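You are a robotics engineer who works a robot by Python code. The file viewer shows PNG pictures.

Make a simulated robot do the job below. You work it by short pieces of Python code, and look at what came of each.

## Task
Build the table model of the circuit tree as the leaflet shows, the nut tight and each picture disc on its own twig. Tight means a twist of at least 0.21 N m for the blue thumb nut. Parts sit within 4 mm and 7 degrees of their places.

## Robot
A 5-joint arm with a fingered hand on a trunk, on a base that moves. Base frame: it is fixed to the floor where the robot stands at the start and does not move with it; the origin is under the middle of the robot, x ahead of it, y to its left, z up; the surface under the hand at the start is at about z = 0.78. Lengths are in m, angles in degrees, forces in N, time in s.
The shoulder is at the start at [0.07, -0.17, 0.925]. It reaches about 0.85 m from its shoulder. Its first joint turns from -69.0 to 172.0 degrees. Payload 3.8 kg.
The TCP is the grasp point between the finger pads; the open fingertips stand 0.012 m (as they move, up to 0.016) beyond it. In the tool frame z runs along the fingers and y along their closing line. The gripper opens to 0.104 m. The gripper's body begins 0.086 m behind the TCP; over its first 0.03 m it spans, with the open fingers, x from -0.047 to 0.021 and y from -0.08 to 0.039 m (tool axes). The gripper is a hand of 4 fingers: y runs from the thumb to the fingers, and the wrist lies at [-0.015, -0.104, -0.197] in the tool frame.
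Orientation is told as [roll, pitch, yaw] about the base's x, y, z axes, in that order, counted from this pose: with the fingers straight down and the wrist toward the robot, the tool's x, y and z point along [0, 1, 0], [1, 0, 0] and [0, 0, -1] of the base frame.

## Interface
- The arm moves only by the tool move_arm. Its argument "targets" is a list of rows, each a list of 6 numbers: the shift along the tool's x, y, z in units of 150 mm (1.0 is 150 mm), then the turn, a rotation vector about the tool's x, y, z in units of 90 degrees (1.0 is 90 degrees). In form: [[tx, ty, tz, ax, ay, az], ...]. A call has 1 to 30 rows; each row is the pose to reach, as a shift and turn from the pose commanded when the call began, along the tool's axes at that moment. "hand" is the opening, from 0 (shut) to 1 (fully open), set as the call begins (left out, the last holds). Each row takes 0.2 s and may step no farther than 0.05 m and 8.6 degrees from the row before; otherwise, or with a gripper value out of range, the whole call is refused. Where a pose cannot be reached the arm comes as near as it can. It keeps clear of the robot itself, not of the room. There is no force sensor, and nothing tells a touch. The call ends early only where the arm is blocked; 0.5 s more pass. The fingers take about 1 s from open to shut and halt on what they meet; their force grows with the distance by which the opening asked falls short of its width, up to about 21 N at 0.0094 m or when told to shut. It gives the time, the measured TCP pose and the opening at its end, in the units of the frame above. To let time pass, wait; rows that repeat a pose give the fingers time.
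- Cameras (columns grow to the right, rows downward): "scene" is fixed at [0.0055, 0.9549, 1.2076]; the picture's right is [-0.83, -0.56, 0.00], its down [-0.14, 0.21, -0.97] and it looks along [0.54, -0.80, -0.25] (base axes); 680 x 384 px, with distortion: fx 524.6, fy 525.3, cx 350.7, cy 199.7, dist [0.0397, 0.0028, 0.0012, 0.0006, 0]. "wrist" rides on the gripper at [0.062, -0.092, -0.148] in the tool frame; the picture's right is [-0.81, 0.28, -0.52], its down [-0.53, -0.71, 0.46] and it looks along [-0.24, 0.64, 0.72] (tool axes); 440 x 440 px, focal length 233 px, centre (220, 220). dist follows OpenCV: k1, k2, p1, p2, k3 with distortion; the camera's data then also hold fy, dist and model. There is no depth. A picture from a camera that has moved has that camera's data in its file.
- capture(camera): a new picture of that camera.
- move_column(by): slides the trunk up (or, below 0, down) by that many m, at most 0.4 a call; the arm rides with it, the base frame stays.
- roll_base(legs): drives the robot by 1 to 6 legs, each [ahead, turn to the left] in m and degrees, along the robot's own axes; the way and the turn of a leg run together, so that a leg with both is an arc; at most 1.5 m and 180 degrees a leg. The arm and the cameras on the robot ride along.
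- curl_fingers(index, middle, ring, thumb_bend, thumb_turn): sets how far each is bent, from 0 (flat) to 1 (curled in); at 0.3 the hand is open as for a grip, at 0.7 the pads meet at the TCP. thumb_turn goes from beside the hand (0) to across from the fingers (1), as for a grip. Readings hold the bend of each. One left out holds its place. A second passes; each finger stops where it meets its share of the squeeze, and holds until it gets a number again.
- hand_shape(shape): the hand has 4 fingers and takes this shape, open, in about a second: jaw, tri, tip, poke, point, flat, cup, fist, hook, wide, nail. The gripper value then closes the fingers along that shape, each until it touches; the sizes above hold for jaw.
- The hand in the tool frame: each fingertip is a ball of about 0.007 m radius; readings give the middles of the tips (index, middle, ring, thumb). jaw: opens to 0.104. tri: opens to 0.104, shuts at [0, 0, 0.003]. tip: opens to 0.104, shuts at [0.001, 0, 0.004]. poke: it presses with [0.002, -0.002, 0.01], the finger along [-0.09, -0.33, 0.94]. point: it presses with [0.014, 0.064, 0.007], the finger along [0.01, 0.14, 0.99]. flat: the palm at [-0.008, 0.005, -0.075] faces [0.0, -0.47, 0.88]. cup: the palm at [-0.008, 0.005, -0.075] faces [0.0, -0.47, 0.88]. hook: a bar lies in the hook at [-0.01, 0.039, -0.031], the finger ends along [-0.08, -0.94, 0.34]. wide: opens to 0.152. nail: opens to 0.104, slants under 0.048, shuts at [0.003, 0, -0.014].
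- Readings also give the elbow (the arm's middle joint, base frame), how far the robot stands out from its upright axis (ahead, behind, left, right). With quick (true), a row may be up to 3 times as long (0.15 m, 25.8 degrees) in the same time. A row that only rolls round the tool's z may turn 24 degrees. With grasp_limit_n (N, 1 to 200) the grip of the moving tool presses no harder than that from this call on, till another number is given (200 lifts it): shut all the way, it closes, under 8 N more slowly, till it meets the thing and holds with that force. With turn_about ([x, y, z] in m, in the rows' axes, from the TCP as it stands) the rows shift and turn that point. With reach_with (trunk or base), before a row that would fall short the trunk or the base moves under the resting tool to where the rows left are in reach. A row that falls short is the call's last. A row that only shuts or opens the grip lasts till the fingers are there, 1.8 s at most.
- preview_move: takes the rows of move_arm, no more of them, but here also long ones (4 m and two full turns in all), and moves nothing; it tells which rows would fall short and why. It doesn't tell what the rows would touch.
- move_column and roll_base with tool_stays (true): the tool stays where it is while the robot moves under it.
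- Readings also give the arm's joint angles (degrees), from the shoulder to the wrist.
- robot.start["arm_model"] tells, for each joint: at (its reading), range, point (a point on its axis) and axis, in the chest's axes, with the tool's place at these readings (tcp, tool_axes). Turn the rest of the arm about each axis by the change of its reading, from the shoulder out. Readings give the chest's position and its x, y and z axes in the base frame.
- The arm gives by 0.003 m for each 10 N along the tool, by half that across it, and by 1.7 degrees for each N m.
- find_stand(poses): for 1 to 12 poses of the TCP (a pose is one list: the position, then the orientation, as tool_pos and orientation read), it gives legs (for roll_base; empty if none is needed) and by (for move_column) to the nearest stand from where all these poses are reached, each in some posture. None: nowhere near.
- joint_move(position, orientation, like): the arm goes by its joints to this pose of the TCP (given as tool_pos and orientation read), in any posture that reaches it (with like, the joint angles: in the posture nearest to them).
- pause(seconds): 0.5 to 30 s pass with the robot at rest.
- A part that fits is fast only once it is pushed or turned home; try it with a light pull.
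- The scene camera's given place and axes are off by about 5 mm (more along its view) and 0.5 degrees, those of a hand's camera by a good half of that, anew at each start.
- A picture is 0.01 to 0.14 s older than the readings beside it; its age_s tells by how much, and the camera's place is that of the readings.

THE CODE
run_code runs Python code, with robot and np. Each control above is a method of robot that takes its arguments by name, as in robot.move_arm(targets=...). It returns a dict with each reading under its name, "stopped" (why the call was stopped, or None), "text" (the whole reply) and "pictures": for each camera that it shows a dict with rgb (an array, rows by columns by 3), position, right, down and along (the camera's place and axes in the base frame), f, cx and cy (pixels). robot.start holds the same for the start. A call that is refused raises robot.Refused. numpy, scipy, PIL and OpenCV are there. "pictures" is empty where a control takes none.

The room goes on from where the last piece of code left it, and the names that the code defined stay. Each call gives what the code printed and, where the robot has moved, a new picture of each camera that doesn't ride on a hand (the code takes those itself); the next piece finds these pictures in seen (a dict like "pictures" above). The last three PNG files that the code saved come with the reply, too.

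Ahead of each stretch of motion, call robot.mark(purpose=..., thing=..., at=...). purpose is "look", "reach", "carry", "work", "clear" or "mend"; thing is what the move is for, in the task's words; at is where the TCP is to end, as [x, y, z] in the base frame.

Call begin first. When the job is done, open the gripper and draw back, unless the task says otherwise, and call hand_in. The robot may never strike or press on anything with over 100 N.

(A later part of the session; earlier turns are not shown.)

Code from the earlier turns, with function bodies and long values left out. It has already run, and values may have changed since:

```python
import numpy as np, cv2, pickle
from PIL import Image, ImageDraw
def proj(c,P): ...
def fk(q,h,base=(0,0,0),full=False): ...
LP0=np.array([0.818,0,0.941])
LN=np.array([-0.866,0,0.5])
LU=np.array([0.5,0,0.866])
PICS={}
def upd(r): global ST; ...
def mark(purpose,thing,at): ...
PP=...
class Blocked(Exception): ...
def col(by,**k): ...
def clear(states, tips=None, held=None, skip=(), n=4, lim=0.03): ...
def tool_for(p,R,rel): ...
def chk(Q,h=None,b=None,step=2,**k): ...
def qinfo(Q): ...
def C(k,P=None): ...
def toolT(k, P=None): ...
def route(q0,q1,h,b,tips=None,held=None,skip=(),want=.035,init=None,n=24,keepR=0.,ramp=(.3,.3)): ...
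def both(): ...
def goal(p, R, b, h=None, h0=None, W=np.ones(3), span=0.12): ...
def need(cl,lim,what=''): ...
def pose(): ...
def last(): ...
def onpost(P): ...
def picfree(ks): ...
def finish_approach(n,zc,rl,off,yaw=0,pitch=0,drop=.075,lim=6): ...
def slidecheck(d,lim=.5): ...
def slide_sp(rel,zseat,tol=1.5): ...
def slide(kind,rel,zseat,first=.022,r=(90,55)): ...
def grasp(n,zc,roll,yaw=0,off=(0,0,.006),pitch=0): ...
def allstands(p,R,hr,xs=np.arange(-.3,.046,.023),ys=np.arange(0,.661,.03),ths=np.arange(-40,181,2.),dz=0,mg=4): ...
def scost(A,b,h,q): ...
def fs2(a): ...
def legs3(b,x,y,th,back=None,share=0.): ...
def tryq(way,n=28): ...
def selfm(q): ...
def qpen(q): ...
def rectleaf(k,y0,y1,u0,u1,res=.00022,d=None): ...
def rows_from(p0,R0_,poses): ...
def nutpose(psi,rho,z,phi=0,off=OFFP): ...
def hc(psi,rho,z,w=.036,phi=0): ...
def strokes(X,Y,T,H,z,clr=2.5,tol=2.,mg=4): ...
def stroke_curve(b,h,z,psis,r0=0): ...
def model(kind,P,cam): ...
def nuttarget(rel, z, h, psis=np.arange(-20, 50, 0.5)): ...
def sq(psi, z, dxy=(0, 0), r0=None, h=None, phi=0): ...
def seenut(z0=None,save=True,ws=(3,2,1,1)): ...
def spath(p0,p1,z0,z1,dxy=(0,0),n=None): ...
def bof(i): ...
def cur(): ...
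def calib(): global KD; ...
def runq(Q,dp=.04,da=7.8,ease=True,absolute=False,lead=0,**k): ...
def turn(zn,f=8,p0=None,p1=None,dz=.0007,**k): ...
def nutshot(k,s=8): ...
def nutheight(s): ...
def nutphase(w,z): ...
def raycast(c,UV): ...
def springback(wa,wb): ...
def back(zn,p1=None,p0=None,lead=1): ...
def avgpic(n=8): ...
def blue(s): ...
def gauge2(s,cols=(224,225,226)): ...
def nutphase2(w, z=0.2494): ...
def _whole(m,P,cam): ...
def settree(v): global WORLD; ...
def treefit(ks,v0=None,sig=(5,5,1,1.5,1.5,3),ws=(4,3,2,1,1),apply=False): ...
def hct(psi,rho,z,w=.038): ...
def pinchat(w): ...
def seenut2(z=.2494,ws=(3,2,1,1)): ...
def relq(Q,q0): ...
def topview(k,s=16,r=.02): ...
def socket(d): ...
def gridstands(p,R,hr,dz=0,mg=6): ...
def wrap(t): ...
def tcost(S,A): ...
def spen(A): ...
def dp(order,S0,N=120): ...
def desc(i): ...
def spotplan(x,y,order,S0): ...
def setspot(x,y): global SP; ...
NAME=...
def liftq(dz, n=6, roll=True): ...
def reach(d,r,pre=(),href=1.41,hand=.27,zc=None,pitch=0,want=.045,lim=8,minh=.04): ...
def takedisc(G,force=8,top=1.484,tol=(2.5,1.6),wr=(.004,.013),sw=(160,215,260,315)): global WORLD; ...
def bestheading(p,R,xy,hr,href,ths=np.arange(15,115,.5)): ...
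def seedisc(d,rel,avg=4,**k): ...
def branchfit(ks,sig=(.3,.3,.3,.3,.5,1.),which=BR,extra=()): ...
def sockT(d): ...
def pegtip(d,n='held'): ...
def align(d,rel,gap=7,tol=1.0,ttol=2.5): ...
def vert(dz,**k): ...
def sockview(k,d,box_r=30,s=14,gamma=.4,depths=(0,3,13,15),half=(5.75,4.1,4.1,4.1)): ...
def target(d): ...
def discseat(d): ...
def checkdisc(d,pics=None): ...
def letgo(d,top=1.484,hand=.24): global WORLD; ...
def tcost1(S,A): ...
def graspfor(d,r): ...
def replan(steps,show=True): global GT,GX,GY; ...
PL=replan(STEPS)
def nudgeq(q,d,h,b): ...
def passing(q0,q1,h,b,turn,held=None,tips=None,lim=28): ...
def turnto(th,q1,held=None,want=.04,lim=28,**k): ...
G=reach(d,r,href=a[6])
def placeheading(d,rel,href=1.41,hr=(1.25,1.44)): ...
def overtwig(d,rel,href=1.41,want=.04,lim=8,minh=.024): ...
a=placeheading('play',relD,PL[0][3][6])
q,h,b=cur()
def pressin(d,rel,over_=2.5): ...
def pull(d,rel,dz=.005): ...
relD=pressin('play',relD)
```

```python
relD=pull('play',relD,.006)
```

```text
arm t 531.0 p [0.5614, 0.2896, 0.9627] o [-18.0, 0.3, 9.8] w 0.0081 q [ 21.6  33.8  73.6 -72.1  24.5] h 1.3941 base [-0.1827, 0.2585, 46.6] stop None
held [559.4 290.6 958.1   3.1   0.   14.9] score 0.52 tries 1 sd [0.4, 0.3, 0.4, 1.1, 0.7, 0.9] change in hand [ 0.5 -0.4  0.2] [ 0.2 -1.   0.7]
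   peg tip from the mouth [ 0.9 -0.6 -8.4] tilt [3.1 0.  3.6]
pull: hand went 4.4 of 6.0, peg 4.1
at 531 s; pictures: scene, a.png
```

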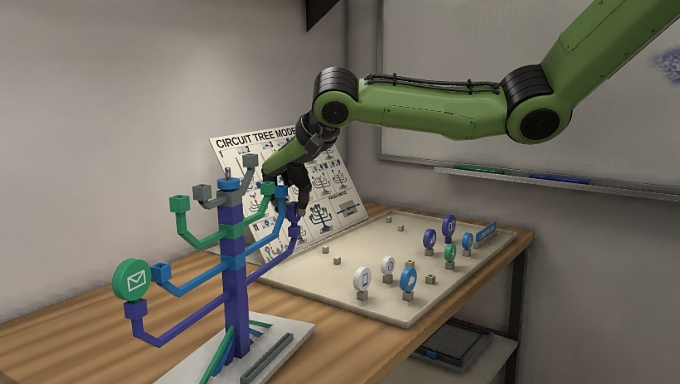

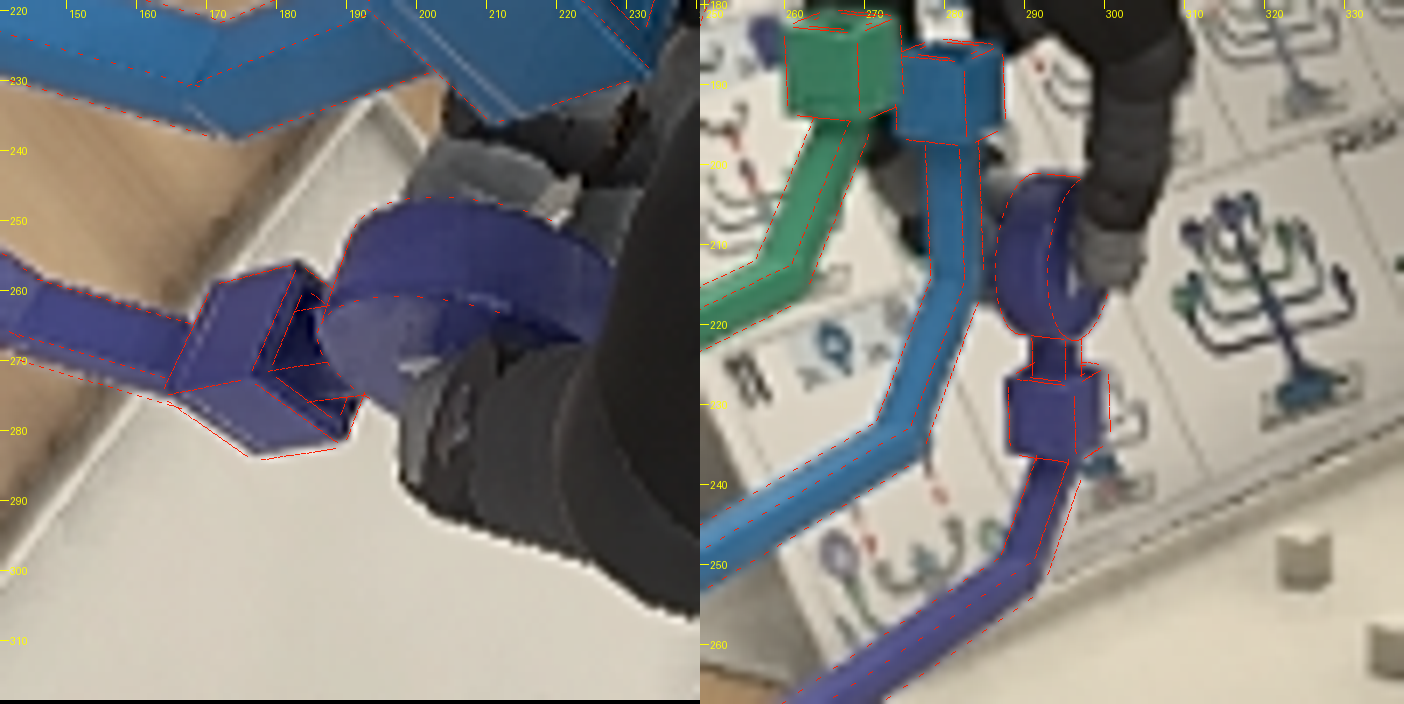

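```python
mark('work',NAME['play'],pose()[0]+[0,0,.011]); vert(.011,hand=0,grasp_limit_n=14); relD=seedisc('play',relD)
t=pegtip('play'); assert np.abs(t[:2]).max()<1.8
relD=pressin('play',relD,over_=6); v,_=treefit([last()[1]],sig=(1,1,.5,.5,.5,1),ws=(1.5,1))
```

```text
arm t 531.7 p [0.5595, 0.2897, 0.9723] o [-18.6, 0.1, 9.7] w 0.0066 q [ 21.5  34.2  75.4 -73.8  24.3] h 1.3941 base [-0.1827, 0.2585, 46.6] stop None
held [558.7 290.3 968.2   3.    1.3  15.2] score 0.56 tries 1 sd [0.4, 0.3, 0.4, 0.6, 0.5, 0.9] change in hand [ 0.5 -0.1 -0.3] [0.5 1.6 0.2]
   peg tip from the mouth [-0.7 -0.7  1.7] tilt [3.  1.3 3.8]
at the seat [('thumb-blueT', 2.6, '0/0'), ('index-purpleT', 7.1, '0/0'), ('thumb-purpleT', 10.5, '0/0'), ('palm-blueT', 12.1, '0/0')]
col t 532.5 p [0.5602, 0.2912, 0.9582] o [-18.5, -0.3, 9.7] w 0.007 q [ 21.8  34.3  75.8 -74.3  24.2] h 1.3735 base [-0.1827, 0.2585, 46.6] stop None
held [558.1 291.9 954.3   2.1  -0.2  13.8] score 0.49 tries 3 sd [0.4, 0.3, 0.5, 1.2, 0.8, 1.1] change in hand [-0.  -0.1 -0.8] [-0.9 -1.2 -1.3]
   peg tip from the mouth [  0.    0.5 -12.2] tilt [ 2.1 -0.2  2.5]
hand went -14.6 of -20.7
tree [521.79 469.87 793.53   0.05  -0.02  11.66] moved from start [ 7.25 -2.72 -0.24  0.05 -0.02 -3.44] score 0.64
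at 533 s; pictures: scene, a.png
```

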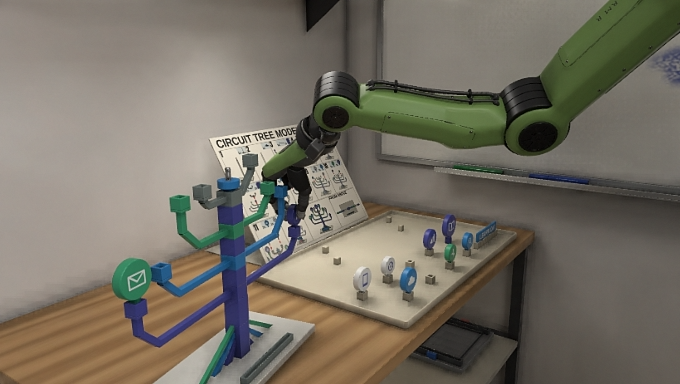

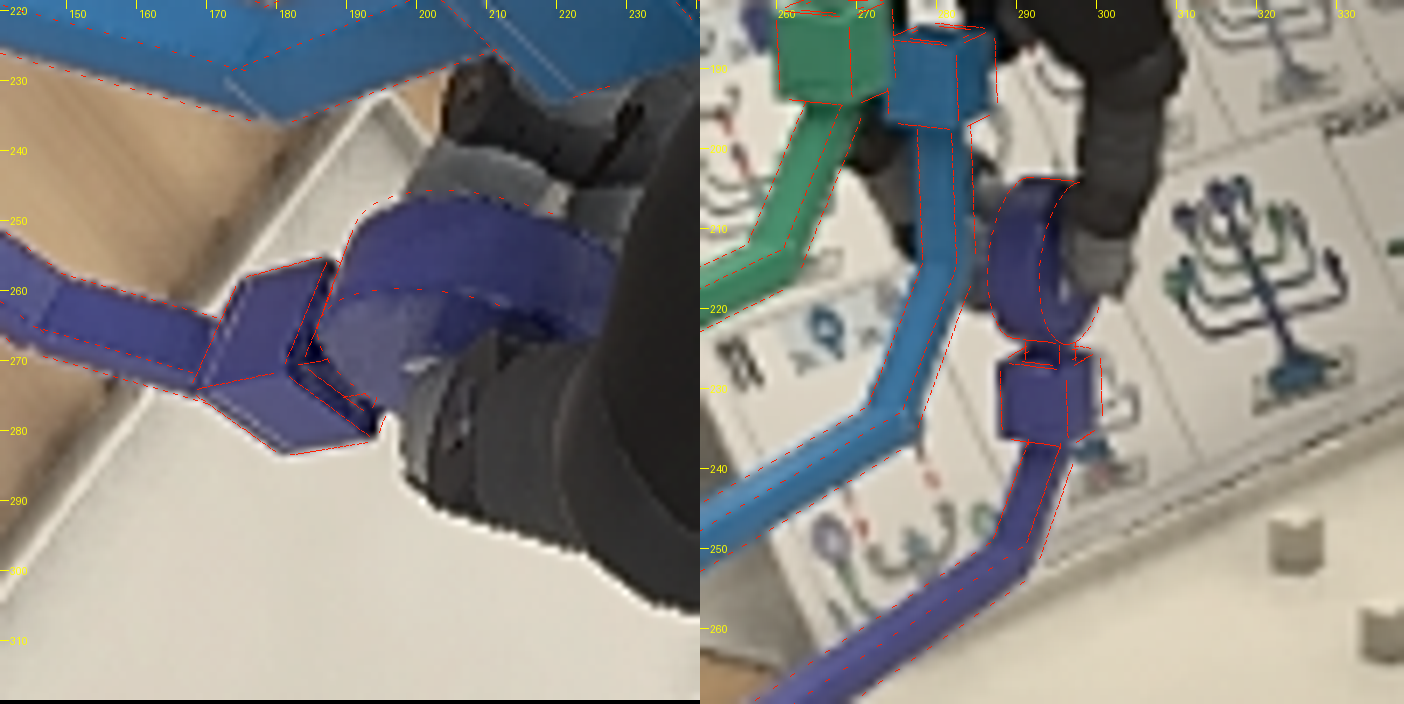

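```python
import inspect
mark('work',NAME['play'],pose()[0]+[0,0,.009])
relD=pull('play',relD,.009)
print(pegtip('play'))
```

```text
arm t 533.2 p [0.561, 0.2891, 0.9603] o [-18.4, -0.2, 9.2] w 0.0069 q [ 21.6  34.6  76.8 -75.5  24.7] h 1.375 base [-0.1827, 0.2586, 46.6] stop None
held [558.4 290.9 955.9   2.    0.4  14.4] score 0.55 tries 1 sd [0.4, 0.3, 0.5, 1.2, 0.7, 0.9] change in hand [0.1 0.  0.9] [-0.1  0.6  1. ]
   peg tip from the mouth [ -0.3  -0.7 -10.6] tilt [2.  0.4 3. ]
pull: hand went 2.4 of 9.0, peg 1.6
[ -0.2564  -0.6911 -10.6434]
at 533 s; pictures: scene, a.png
```

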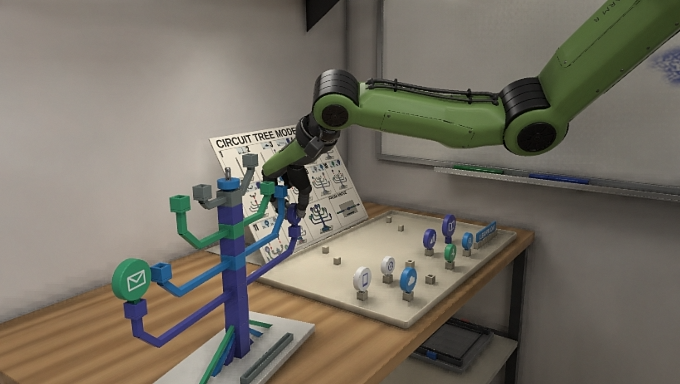

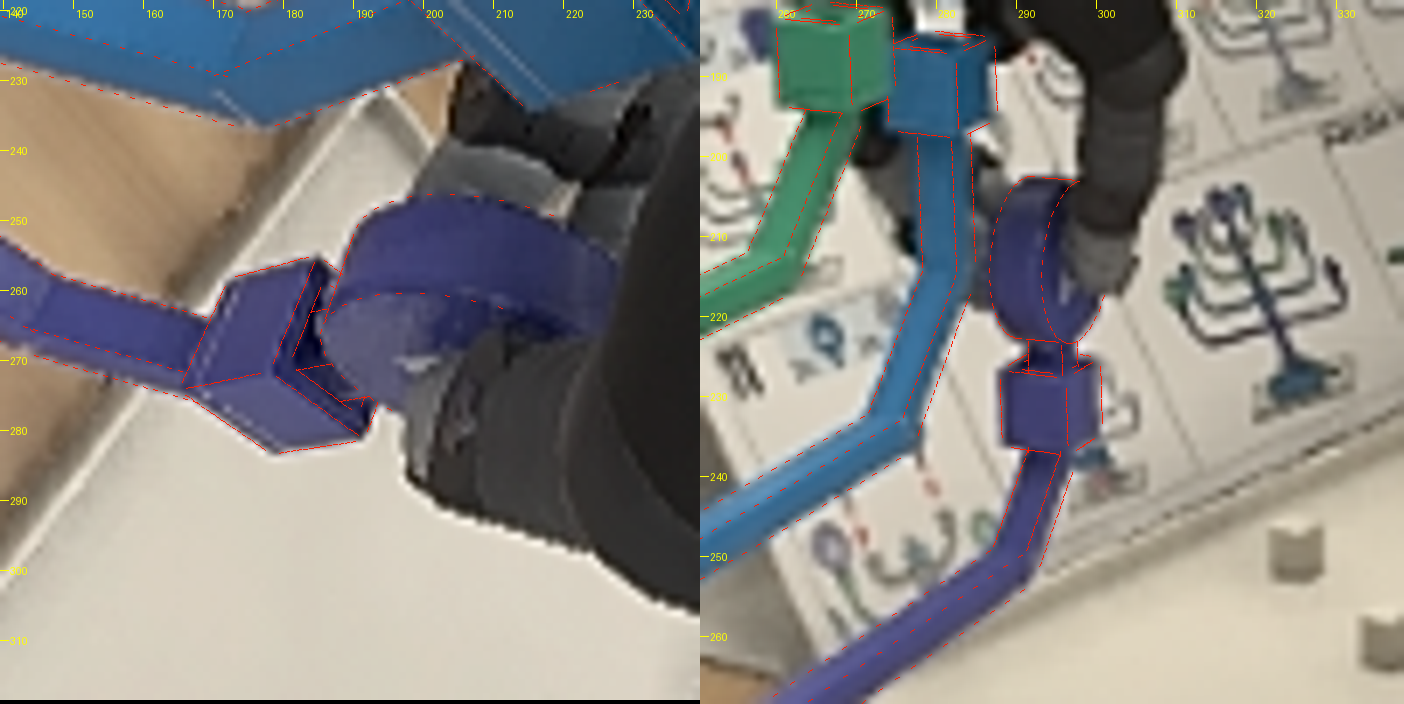

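```python
mark('carry',NAME['play'],pose()[0]+[0,0,-.0035])
vert(-.0038); relD=seedisc('play',relD)
print(ST['width'])
```

```text
arm t 533.8 p [0.561, 0.2896, 0.96] o [-18.5, 0.1, 9.4] w 0.0069 q [ 21.8  34.4  76.2 -74.9  24.4] h 1.3738 base [-0.1827, 0.2585, 46.6] stop None
held [558.7 291.2 954.3   1.9   0.6  14.9] score 0.59 tries 1 sd [0.4, 0.3, 0.4, 1.2, 0.7, 0.9] change in hand [-0.1  0.1  0. ] [-0.   0.1  0.3]
   peg tip from the mouth [  0.   -0.5 -12.2] tilt [1.9 0.6 3.6]
0.0069
at 534 s; pictures: scene, a.png
```

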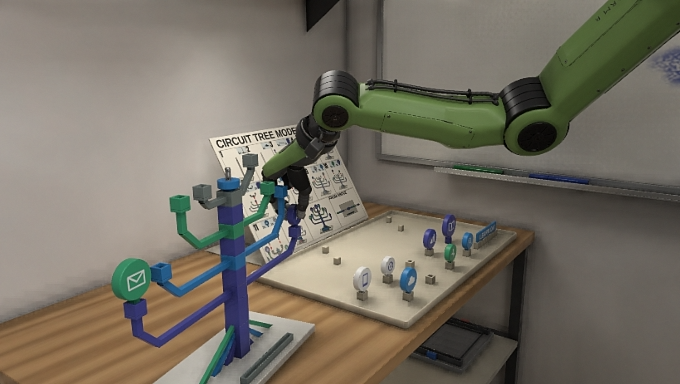

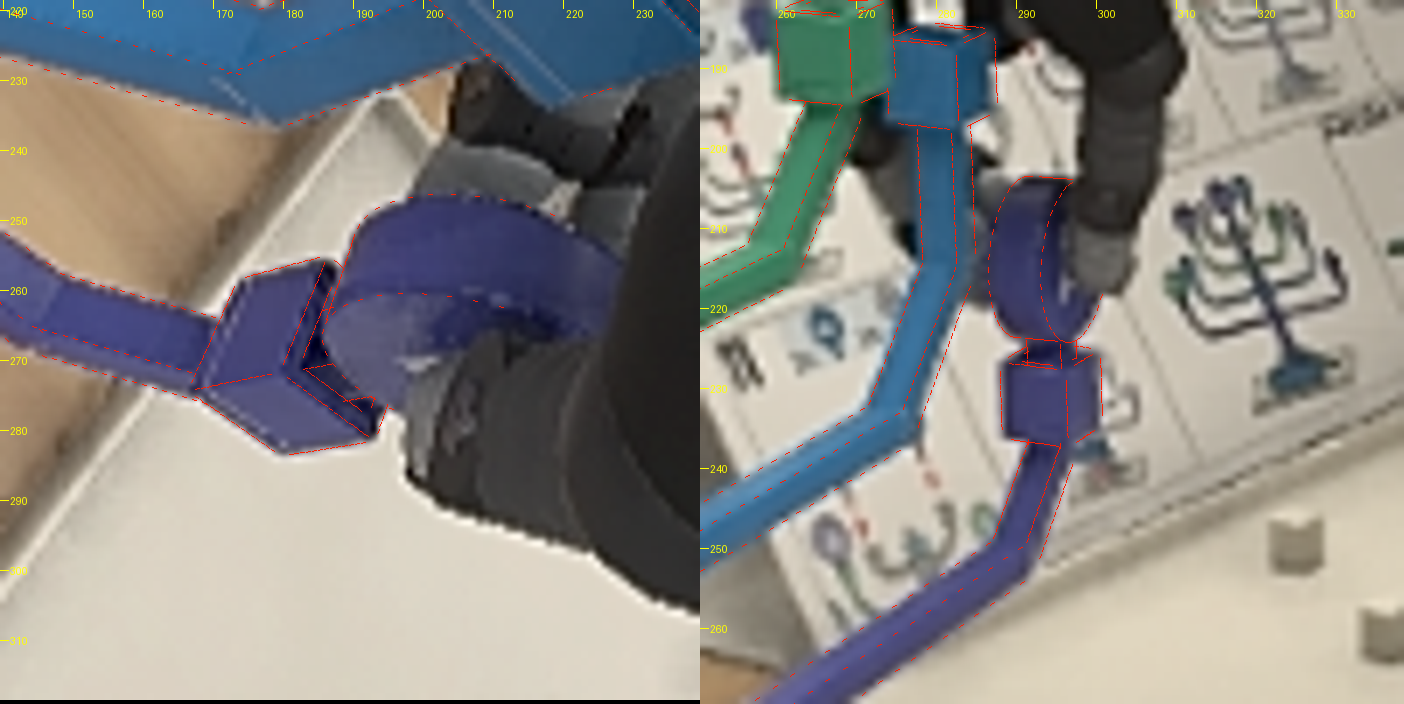

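```python
letgo('play')
```

```text
arm t 535.1 p [0.5602, 0.2893, 0.9586] o [-18.5, 0.1, 9.4] w 0.0243 q [ 21.7  34.5  76.2 -74.8  24.4] h 1.3738 base [-0.1827, 0.2585, 46.6] stop None
   tips [[0.0089, 0.0197, 0.0045], [-0.0084, 0.0194, 0.0042], [-0.0005, -0.0195, 0.0026]]
 [('thumb-playT', 4.7), ('thumb-blueT', 6.7), ('middle-playT', 8.0)]
col t 537.0 p [0.5607, 0.289, 1.0692] o [-18.6, 0.0, 9.4] w 0.0247 q [ 21.5  34.6  76.5 -75.   24.6] h 1.4827 base [-0.1827, 0.2585, 46.6] stop None
play off its place by [0.1 0.1 0.7] mm [-0.  -0.5  0.8] deg
at 537 s; pictures: scene, a.png
```

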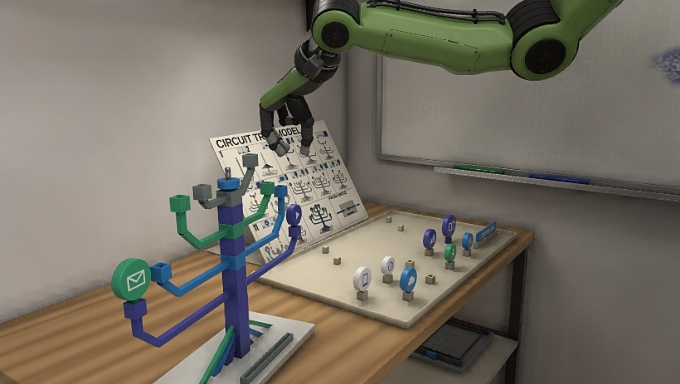

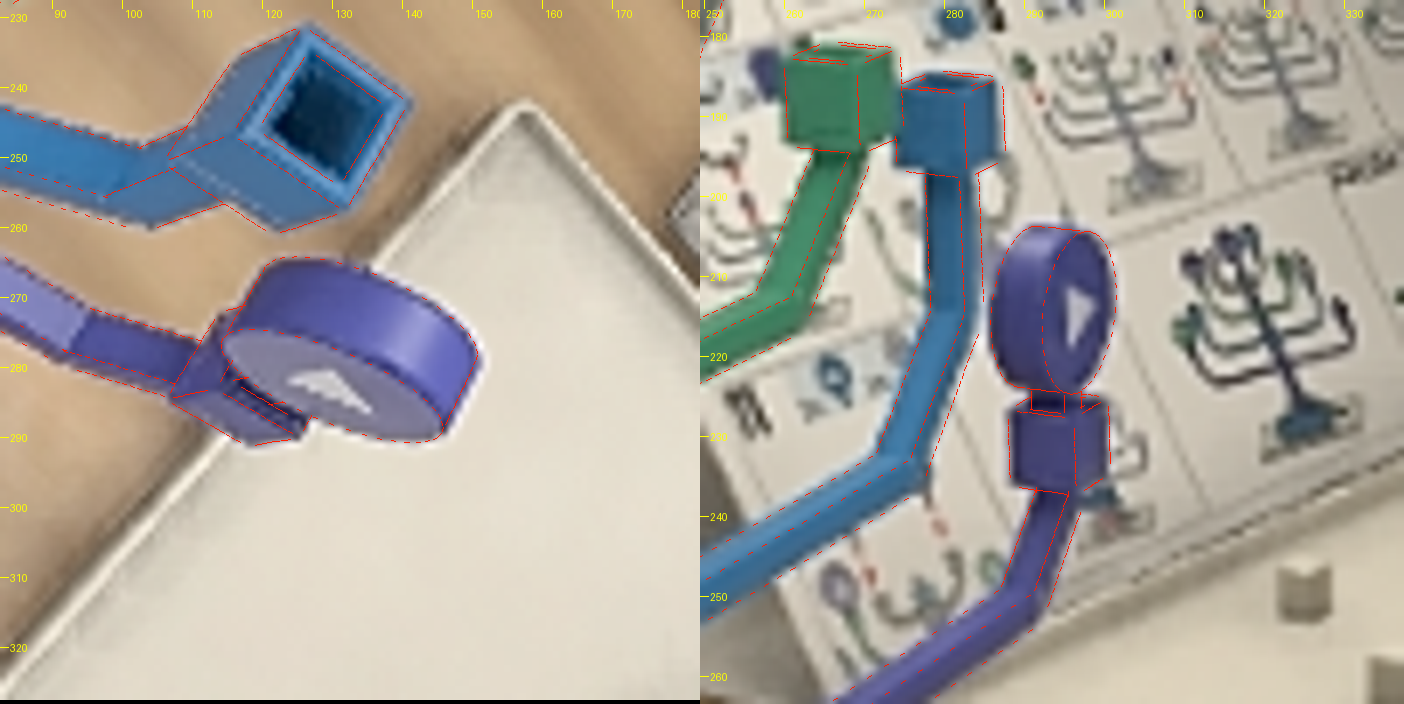

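```python
PL=replan([['search','phone'],['chart','person'],['clock','cloud'],['sign','book']])
```

```text
45.5
  phone  -17 47) h1.33 q[-1, 38, 86, -71, 47] -> 47) h1.39 q[27, 33, 84, -86, 21]
  search -11 47) h1.39 q[-46, 59, 65, -15, 90] -> 75) h1.40 q[27, 38, 71, -85, 46]
  chart   -3 62) h1.39 q[-46, 56, 41, 6, 104] -> 62) h1.41 q[34, 30, 80, -89, 38]
  person -31 62) h1.39 q[-52, 55, 80, -51, 91] -> 62) h1.36 q[20, 47, 90, -100, 27]
  cloud  -25 62) h1.39 q[-31, 48, 90, -69, 76] -> 62) h1.40 q[25, 44, 90, -101, 28]
  clock   11 62) h1.40 q[-42, 57, 64, -9, 112] -> 41) h1.41 q[41, 10, 74, -78, 29]
  sign    -9 41) h1.39 q[-34, 55, 47, 2, 78] -> 79) h1.36 q[-6, 43, 76, -63, 72]
  book   -17 62) h1.35 q[-53, 58, 36, 4, 101] -> 62) h1.41 q[29, 39, 87, -98, 31]
at 537 s; pictures: none, as the robot has not moved
```

```python
d,r,a,b_=PL[0]; mark('reach',NAME[d],graspfor(d,r)[0]); turnto(a[5],a[7:]); G=reach(d,r,href=a[6])
```

```text
goal [ -0.5  38.3  85.4 -71.5  46.8] 1.333 margin 43 tilt left 0.01 way down 0.15
margin [65.0, 58.0, 59.0, 40.0, 125.0] jump 0.4 [('index-blueT', 48.2, '7/60'), ('index-playT', 51.2, '33/60'), ('thumb-blueT', 58.3, '2/60')]
arm t 538.5 p [0.4791, 0.2052, 0.9818] o [-17.1, 0.1, -1.1] w 0.0281 q [ -0.5  38.3  85.7 -71.9  46.8] h 1.4833 base [-0.1827, 0.2585, 46.6] stop None
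phone0 [478.6 202.8 823.2   0.    0.   -1.4] pic [ 0.02  0.28 -0.71  0.1  -0.02 -0.03]
to go [   0.7   -0.8 -151.3] [ 0.   0.  -0.4] width 0.0281
at 538 s; pictures: scene, a.png
```

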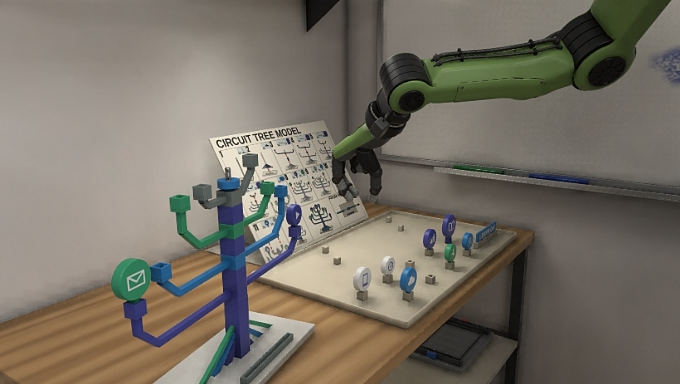

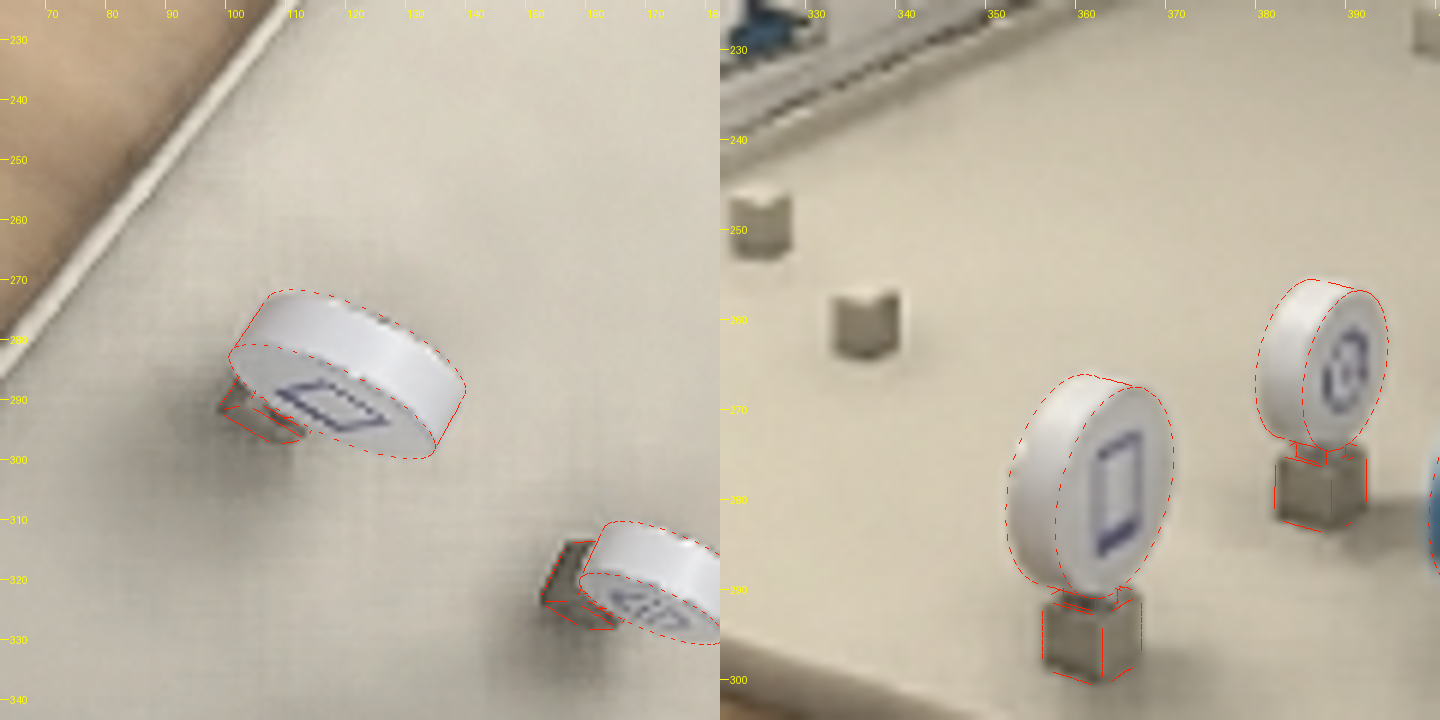

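```python
w,s=avgpic(6)
print(LP0,LN,LU,PP['leaf.d'])
im=Image.fromarray(C(w)['rgb'].astype(np.uint8)).resize((880,880),Image.LANCZOS); im.save('b.png')
# find the pictures in which the leaflet is seen largest
res=[]
for k in PICS:
    try:
        c=C(k)
        X=LP0+LN*PP['leaf.d']/1000+np.array([[0,y,0] for y in (.2,0,-.1)])
        res.append((k,np.linalg.norm(c['position']-X[1]) if 'position' in c else None))
    except Exception as e: pass
print(res[:3], list(C(w).keys()))
```

```text
[0.818 0.    0.941] [-0.866  0.     0.5  ] [0.5   0.    0.866] -6.1476478812047235
[('S0', np.float64(1.2825436157182737)), ('W0', np.float64(0.4610366510039871)), ('W1', np.float64(0.33523123605057764))] ['position', 'right', 'down', 'along', 'f', 'cx', 'cy', 'age_s', 'rgb', 'st', 'cam', 'sid', 'sph', 'mask']
at 538 s; pictures: b.png
```

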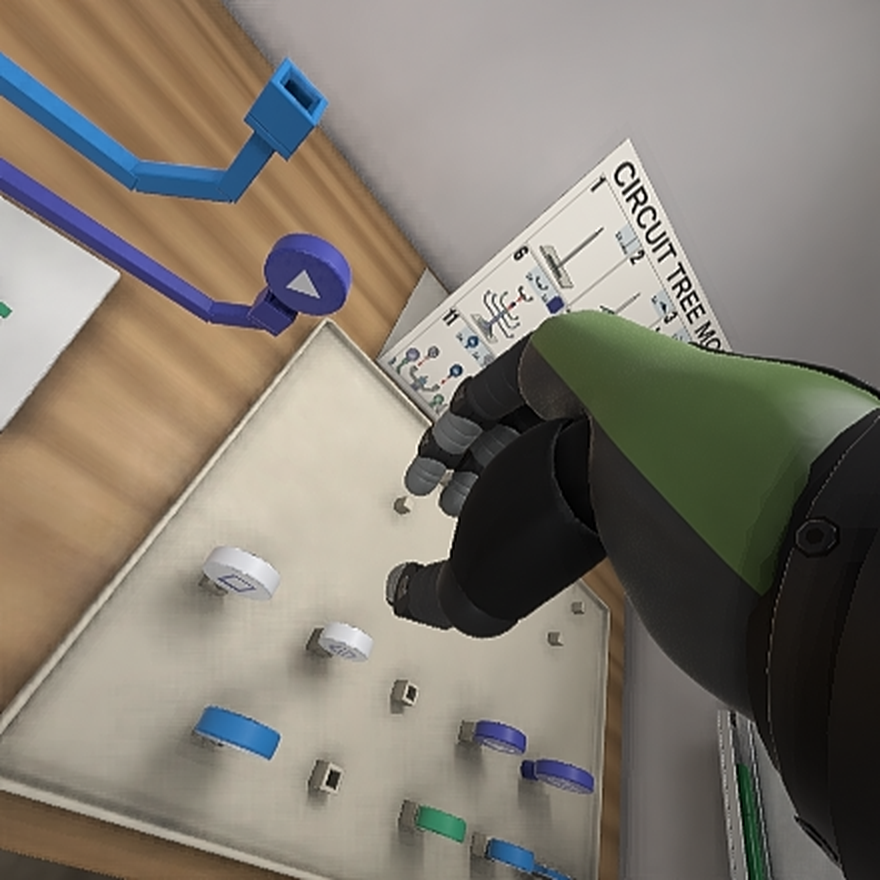

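```python
im=rectleaf(s,.26,-.22,.13,-.19,res=.0004); im.save('b.png')
print(im.size)
```

```text
(1200, 800)
at 538 s; pictures: b.png
```

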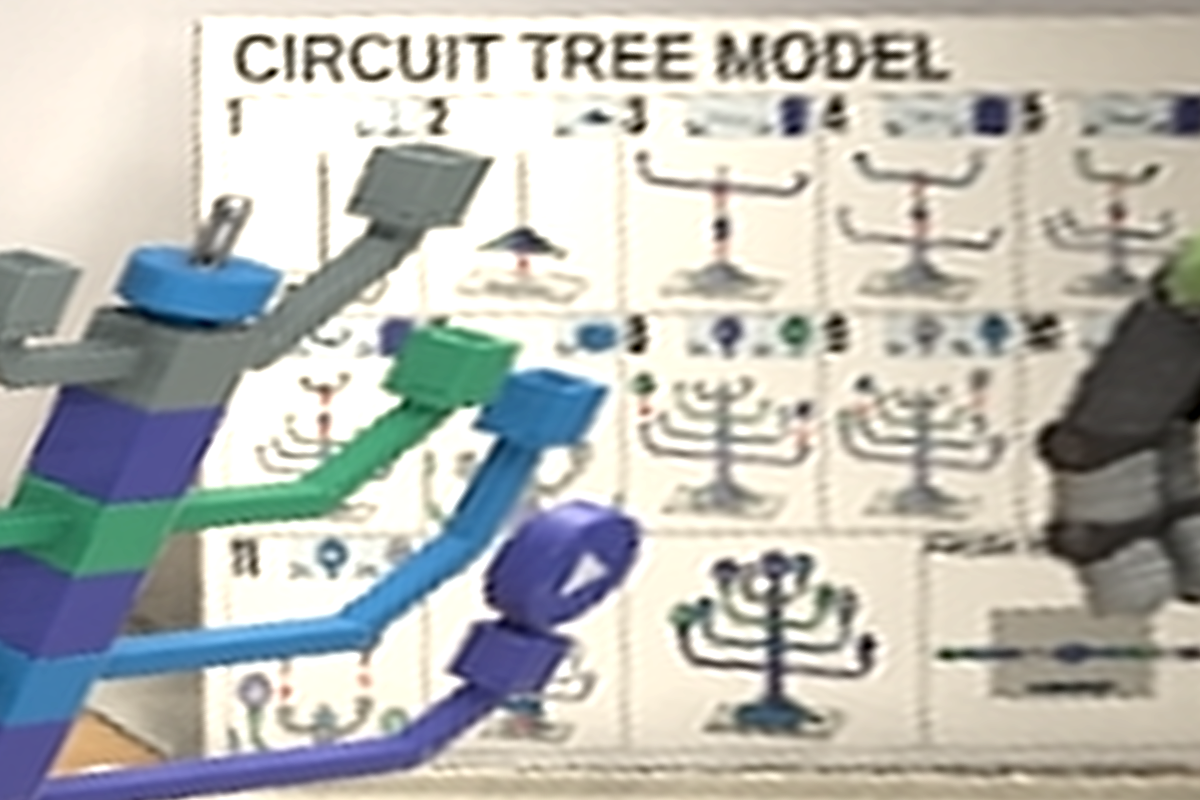

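```python
def bestleaf(y,u,n=3):
    out=[]
    for k in PICS:
        c=C(k)
        if not k.startswith('W'): continue
        X=LP0+LN*PP['leaf.d']/1000+np.array([[0,y+dy,0] for dy in (-.035,0,.035)])+u*LU
        if ((X-c['position'])@c['along']).min()<.03: continue
        uv=proj(c,X)
        if uv.min()<3 or uv.max()>436: continue
        m=c.get('mask')
        if m is not None and any(m[int(v),int(u_)] for u_,v in uv): continue
        uv2=proj(c,X[1:2]+LU*.01); a=abs(np.cross(uv[2]-uv[1],uv2[0]-uv[1]))
        out.append((a,k))
    out.sort(reverse=True); return out[:n]
ims=[]
for y,u in [(-.11,-.005),(-.19,-.005),(.135,-.095)]:
    b=bestleaf(y,u,4); print(b)
    ims.append(np.hstack([np.array(rectleaf(k,y+.045,y-.045,u+.015,u-.075,res=.00025))[:360,:360] for a,k in b]))
Image.fromarray(np.vstack(ims)).save('b.png')
```

```text
[(np.float64(410.53959764871155), 'W54'), (np.float64(404.3730936315857), 'W53'), (np.float64(284.56749064718457), 'W8'), (np.float64(214.06592608451865), 'W7')]
[(np.float64(429.48366642849373), 'W54'), (np.float64(423.38920144848476), 'W53'), (np.float64(308.0394963740881), 'W2'), (np.float64(302.5205136064504), 'W8')]
[(np.float64(484.6912084839791), 'W25'), (np.float64(470.7468685969519), 'W24'), (np.float64(390.8951816180388), 'W2'), (np.float64(361.95554066851037), 'W37')]
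at 538 s; pictures: b.png
```

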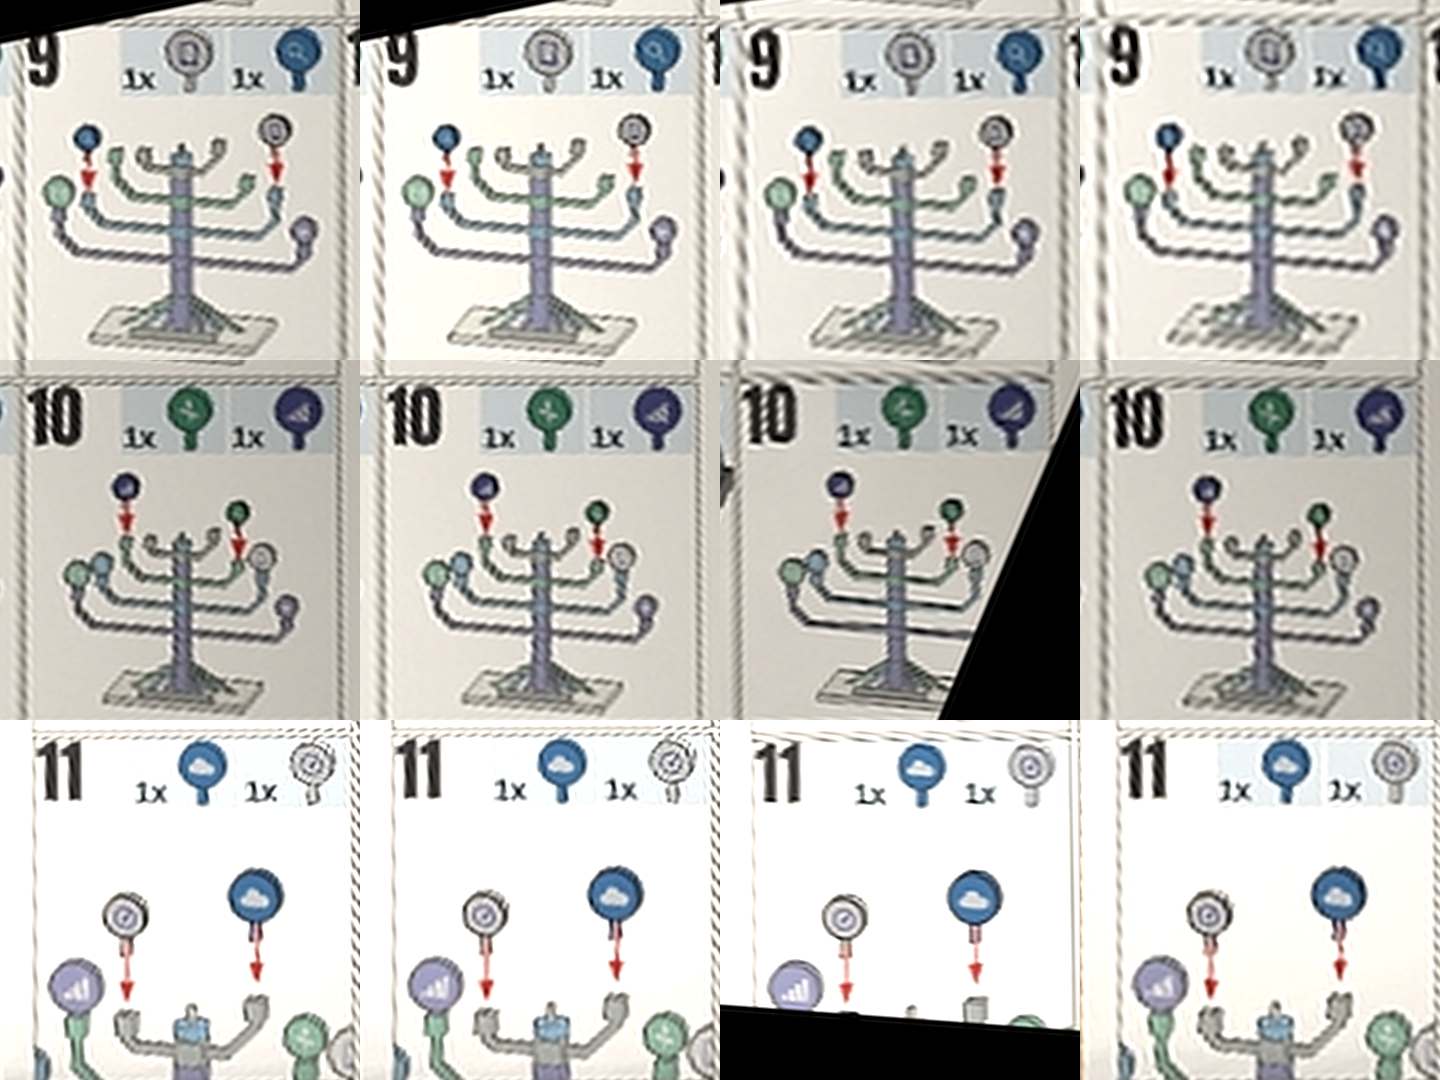

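```python
relD=takedisc(G)
```

```text
off along x 0.8, along closing 0.7, down 151.3 [ 0.   0.  -0.4]
 [('index-h_phone', 20.5), ('thumb-h_phone', 23.4), ('middle-h_phone', 25.4)]
col t 540.7 p [0.4789, 0.2047, 0.8298] o [-17.0, 0.2, -1.0] w 0.0281 q [ -0.5  38.2  85.6 -71.8  46.8] h 1.3333 base [-0.1827, 0.2585, 46.6] stop None
phone0 [478.6 202.4 823.3   0.    0.   -0.3] pic [-1.75 -0.61 -1.12 -0.05  0.06 -0.03]
left [ 0.9 -1.4 -1.1]
arm t 542.0 p [0.4796, 0.2042, 0.8294] o [-17.0, 0.2, -1.0] w 0.0094 q [ -0.4  38.2  85.3 -71.7  46.7] h 1.3334 base [-0.1827, 0.2585, 46.6] stop None
   tips [[0.0091, 0.0093, 0.0036], [-0.0074, 0.0094, 0.0048], [0.0001, -0.0131, 0.0034]]
col t 544.3 p [0.4785, 0.2039, 0.979] o [-17.2, 0.1, -1.1] w 0.009 q [ -0.4  38.3  85.5 -71.8  46.8] h 1.4819 base [-0.1827, 0.2585, 46.6] stop None
   tips 0.009 [[0.0091, 0.0093, 0.0036], [-0.0091, 0.01, 0.0037], [0.0004, -0.0123, 0.0029]]
held [478.  202.2 973.8   0.1   0.3   0.8] score 0.62 tries 1 sd [0.4, 0.3, 0.5, 0.5, 0.5, 1.0] change in hand [ 0.4 -1.6 -1.5] [-0.   0.3  1. ]
at 544 s; pictures: scene, b.png, a.png
```

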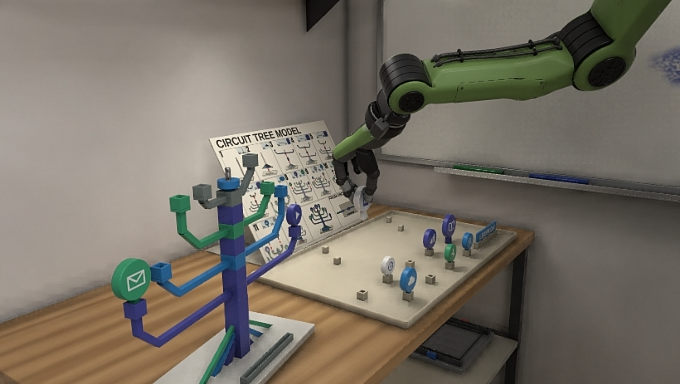

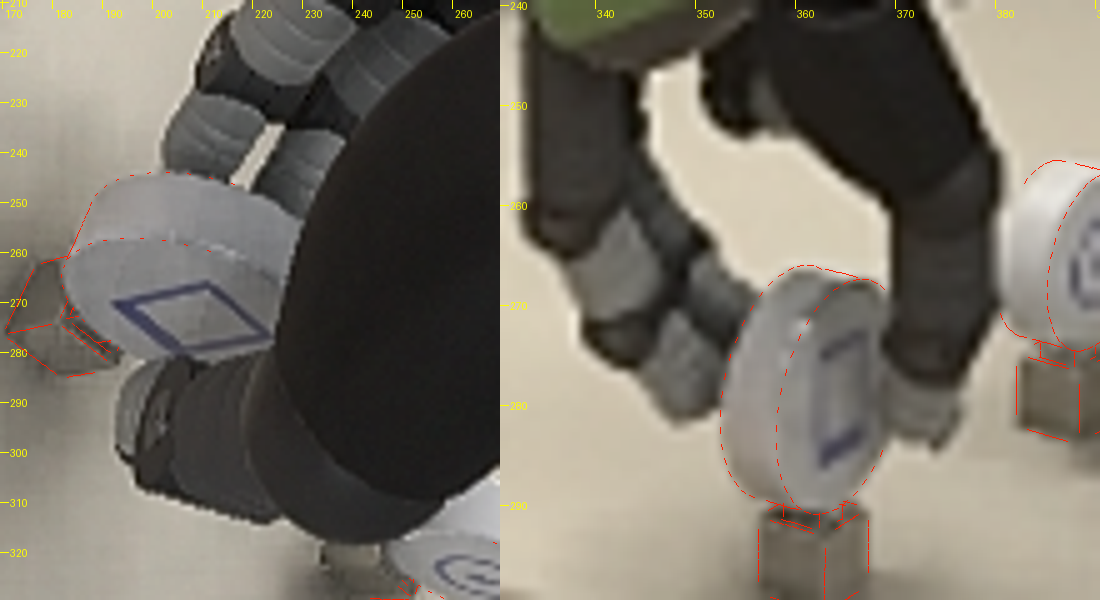

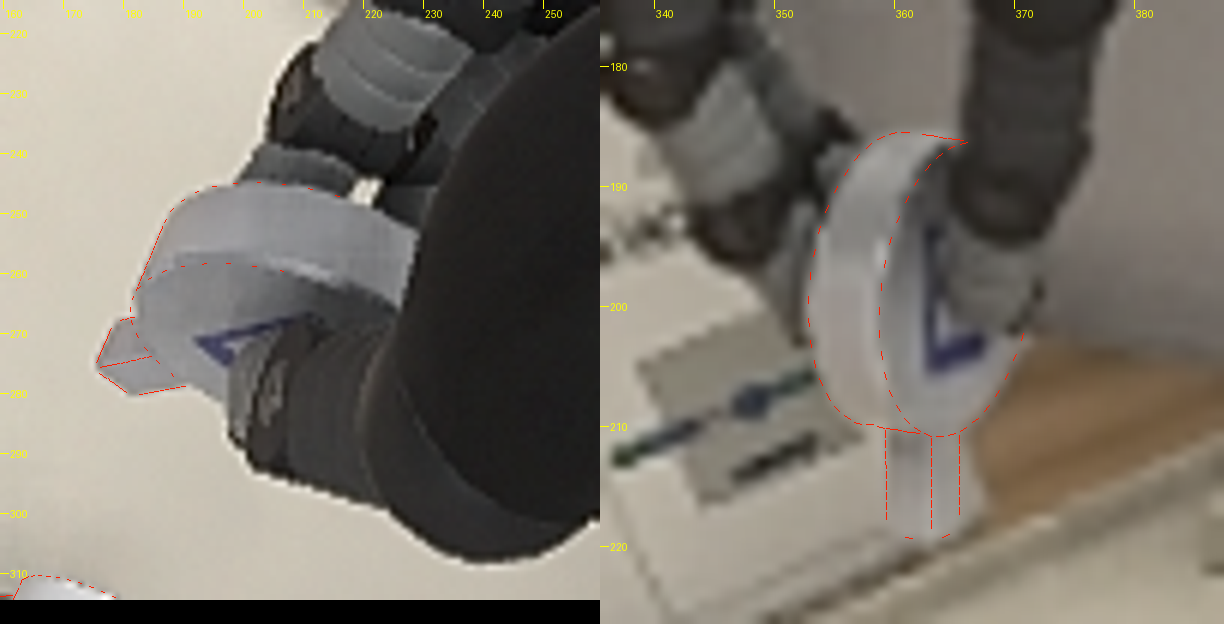

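```python
a=placeheading(d,relD,b_[6]); mark('carry',NAME[d],tool_for(*target(d),relD)[0]); turnto(a[5],a[7:],held=('d_'+d,)+relD,lim=15); relD=overtwig(d,relD,href=a[6])
```

```text
place from (-0.18 0.26 47) h1.35 q[31, 33, 87, -93, 20]
goal [ 32.   33.6  87.4 -93.8  19.5] 1.342 margin 21 self 48 tilt left 0.0 way down 0.14
margin [66.0, 57.0, 57.0, 21.0, 126.0] jump 0.6 [('wrist-shelf', 38.7, '59/60'), ('held-blueT', 51.8, '32/60'), ('held-playT', 56.8, '20/60'), ('arm-shelf', 58.4, '59/60')]
down [('index-blueT', 18.6, '5/5'), ('index-greenT', 19.4, '5/5'), ('thumb-blueT', 21.2, '5/5'), ('middle-blueT', 23.7, '5/5')]
arm t 546.4 p [0.5496, 0.3381, 1.1845] o [-17.1, -0.1, 9.9] w 0.009 q [ 31.8  33.5  87.6 -93.8  19.4] h 1.482 base [-0.1827, 0.2585, 46.6] stop None
held [ 548.6  335.1 1178.4   -0.1    0.4   12.1] score 0.53 tries 1 sd [0.4, 0.3, 0.3, 0.7, 0.5, 0.8] change in hand [0.  0.6 0.8] [-0.   0.4  0.4]
   peg tip from the mouth [ -0.6   1.  127.7] tilt [-0.1  0.4  0.8]
at 546 s; pictures: scene, a.png
```

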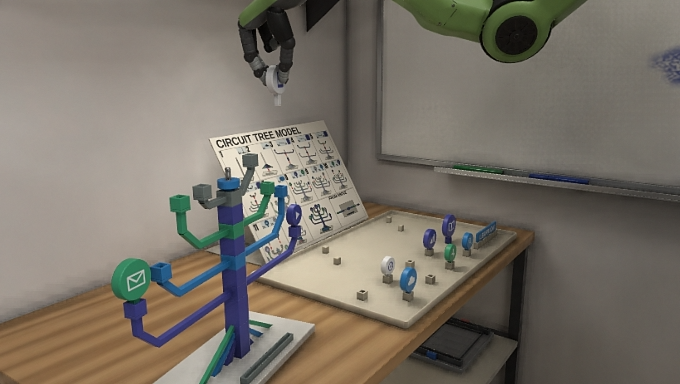

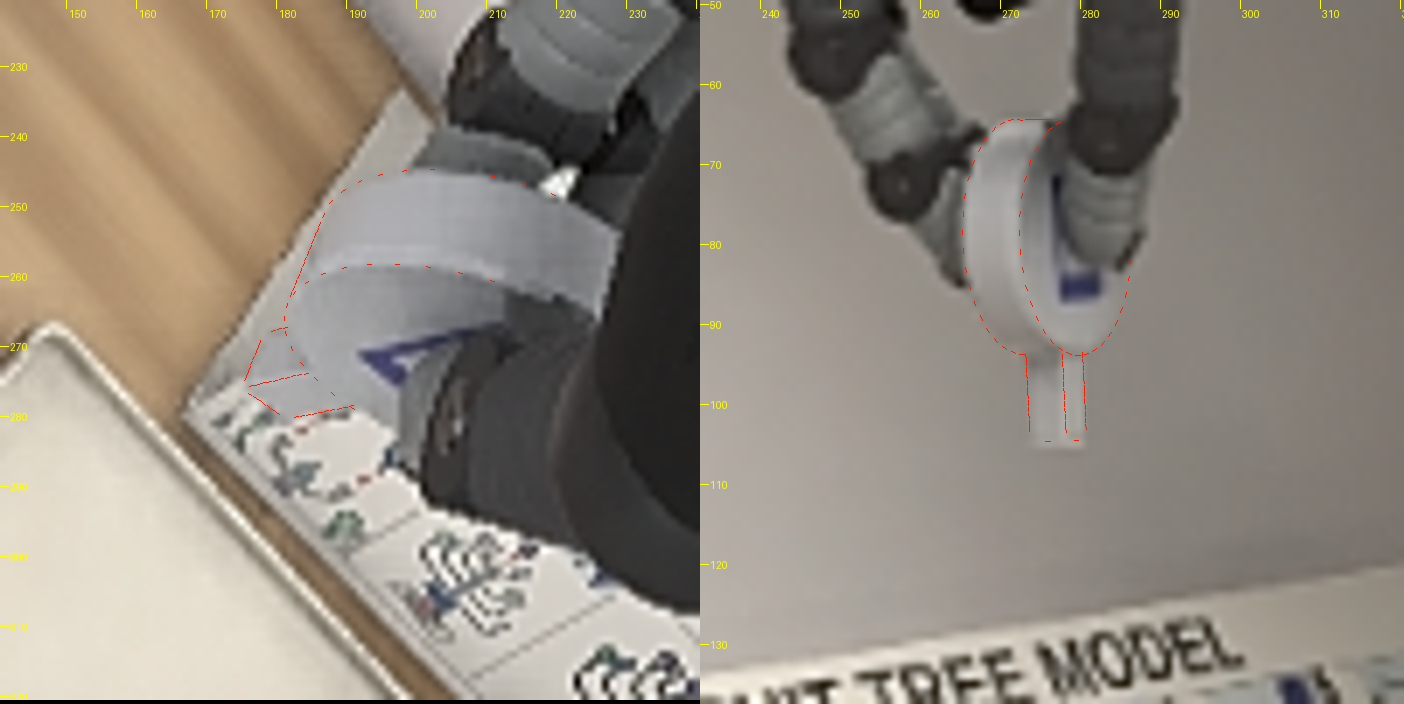

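```python
relD=align(d,relD,tol=1.15)
```

```text
col t 548.4 p [0.5493, 0.3368, 1.065] o [-17.0, -0.3, 9.8] w 0.0085 q [ 31.8  33.5  87.6 -93.7  19.4] h 1.3634 base [-0.1827, 0.2585, 46.6] stop None
held [ 548.4  335.4 1058.6   -0.6    0.8   11.3] score 0.53 tries 1 sd [0.4, 0.3, 0.4, 0.5, 0.5, 0.8] change in hand [-0.4 -0.1 -0.1] [-0.6  0.5 -0.7]
   peg tip from the mouth [-0.8  1.   7.9] tilt [-0.6  0.8 -0. ]
at 548 s; pictures: scene, a.png
```

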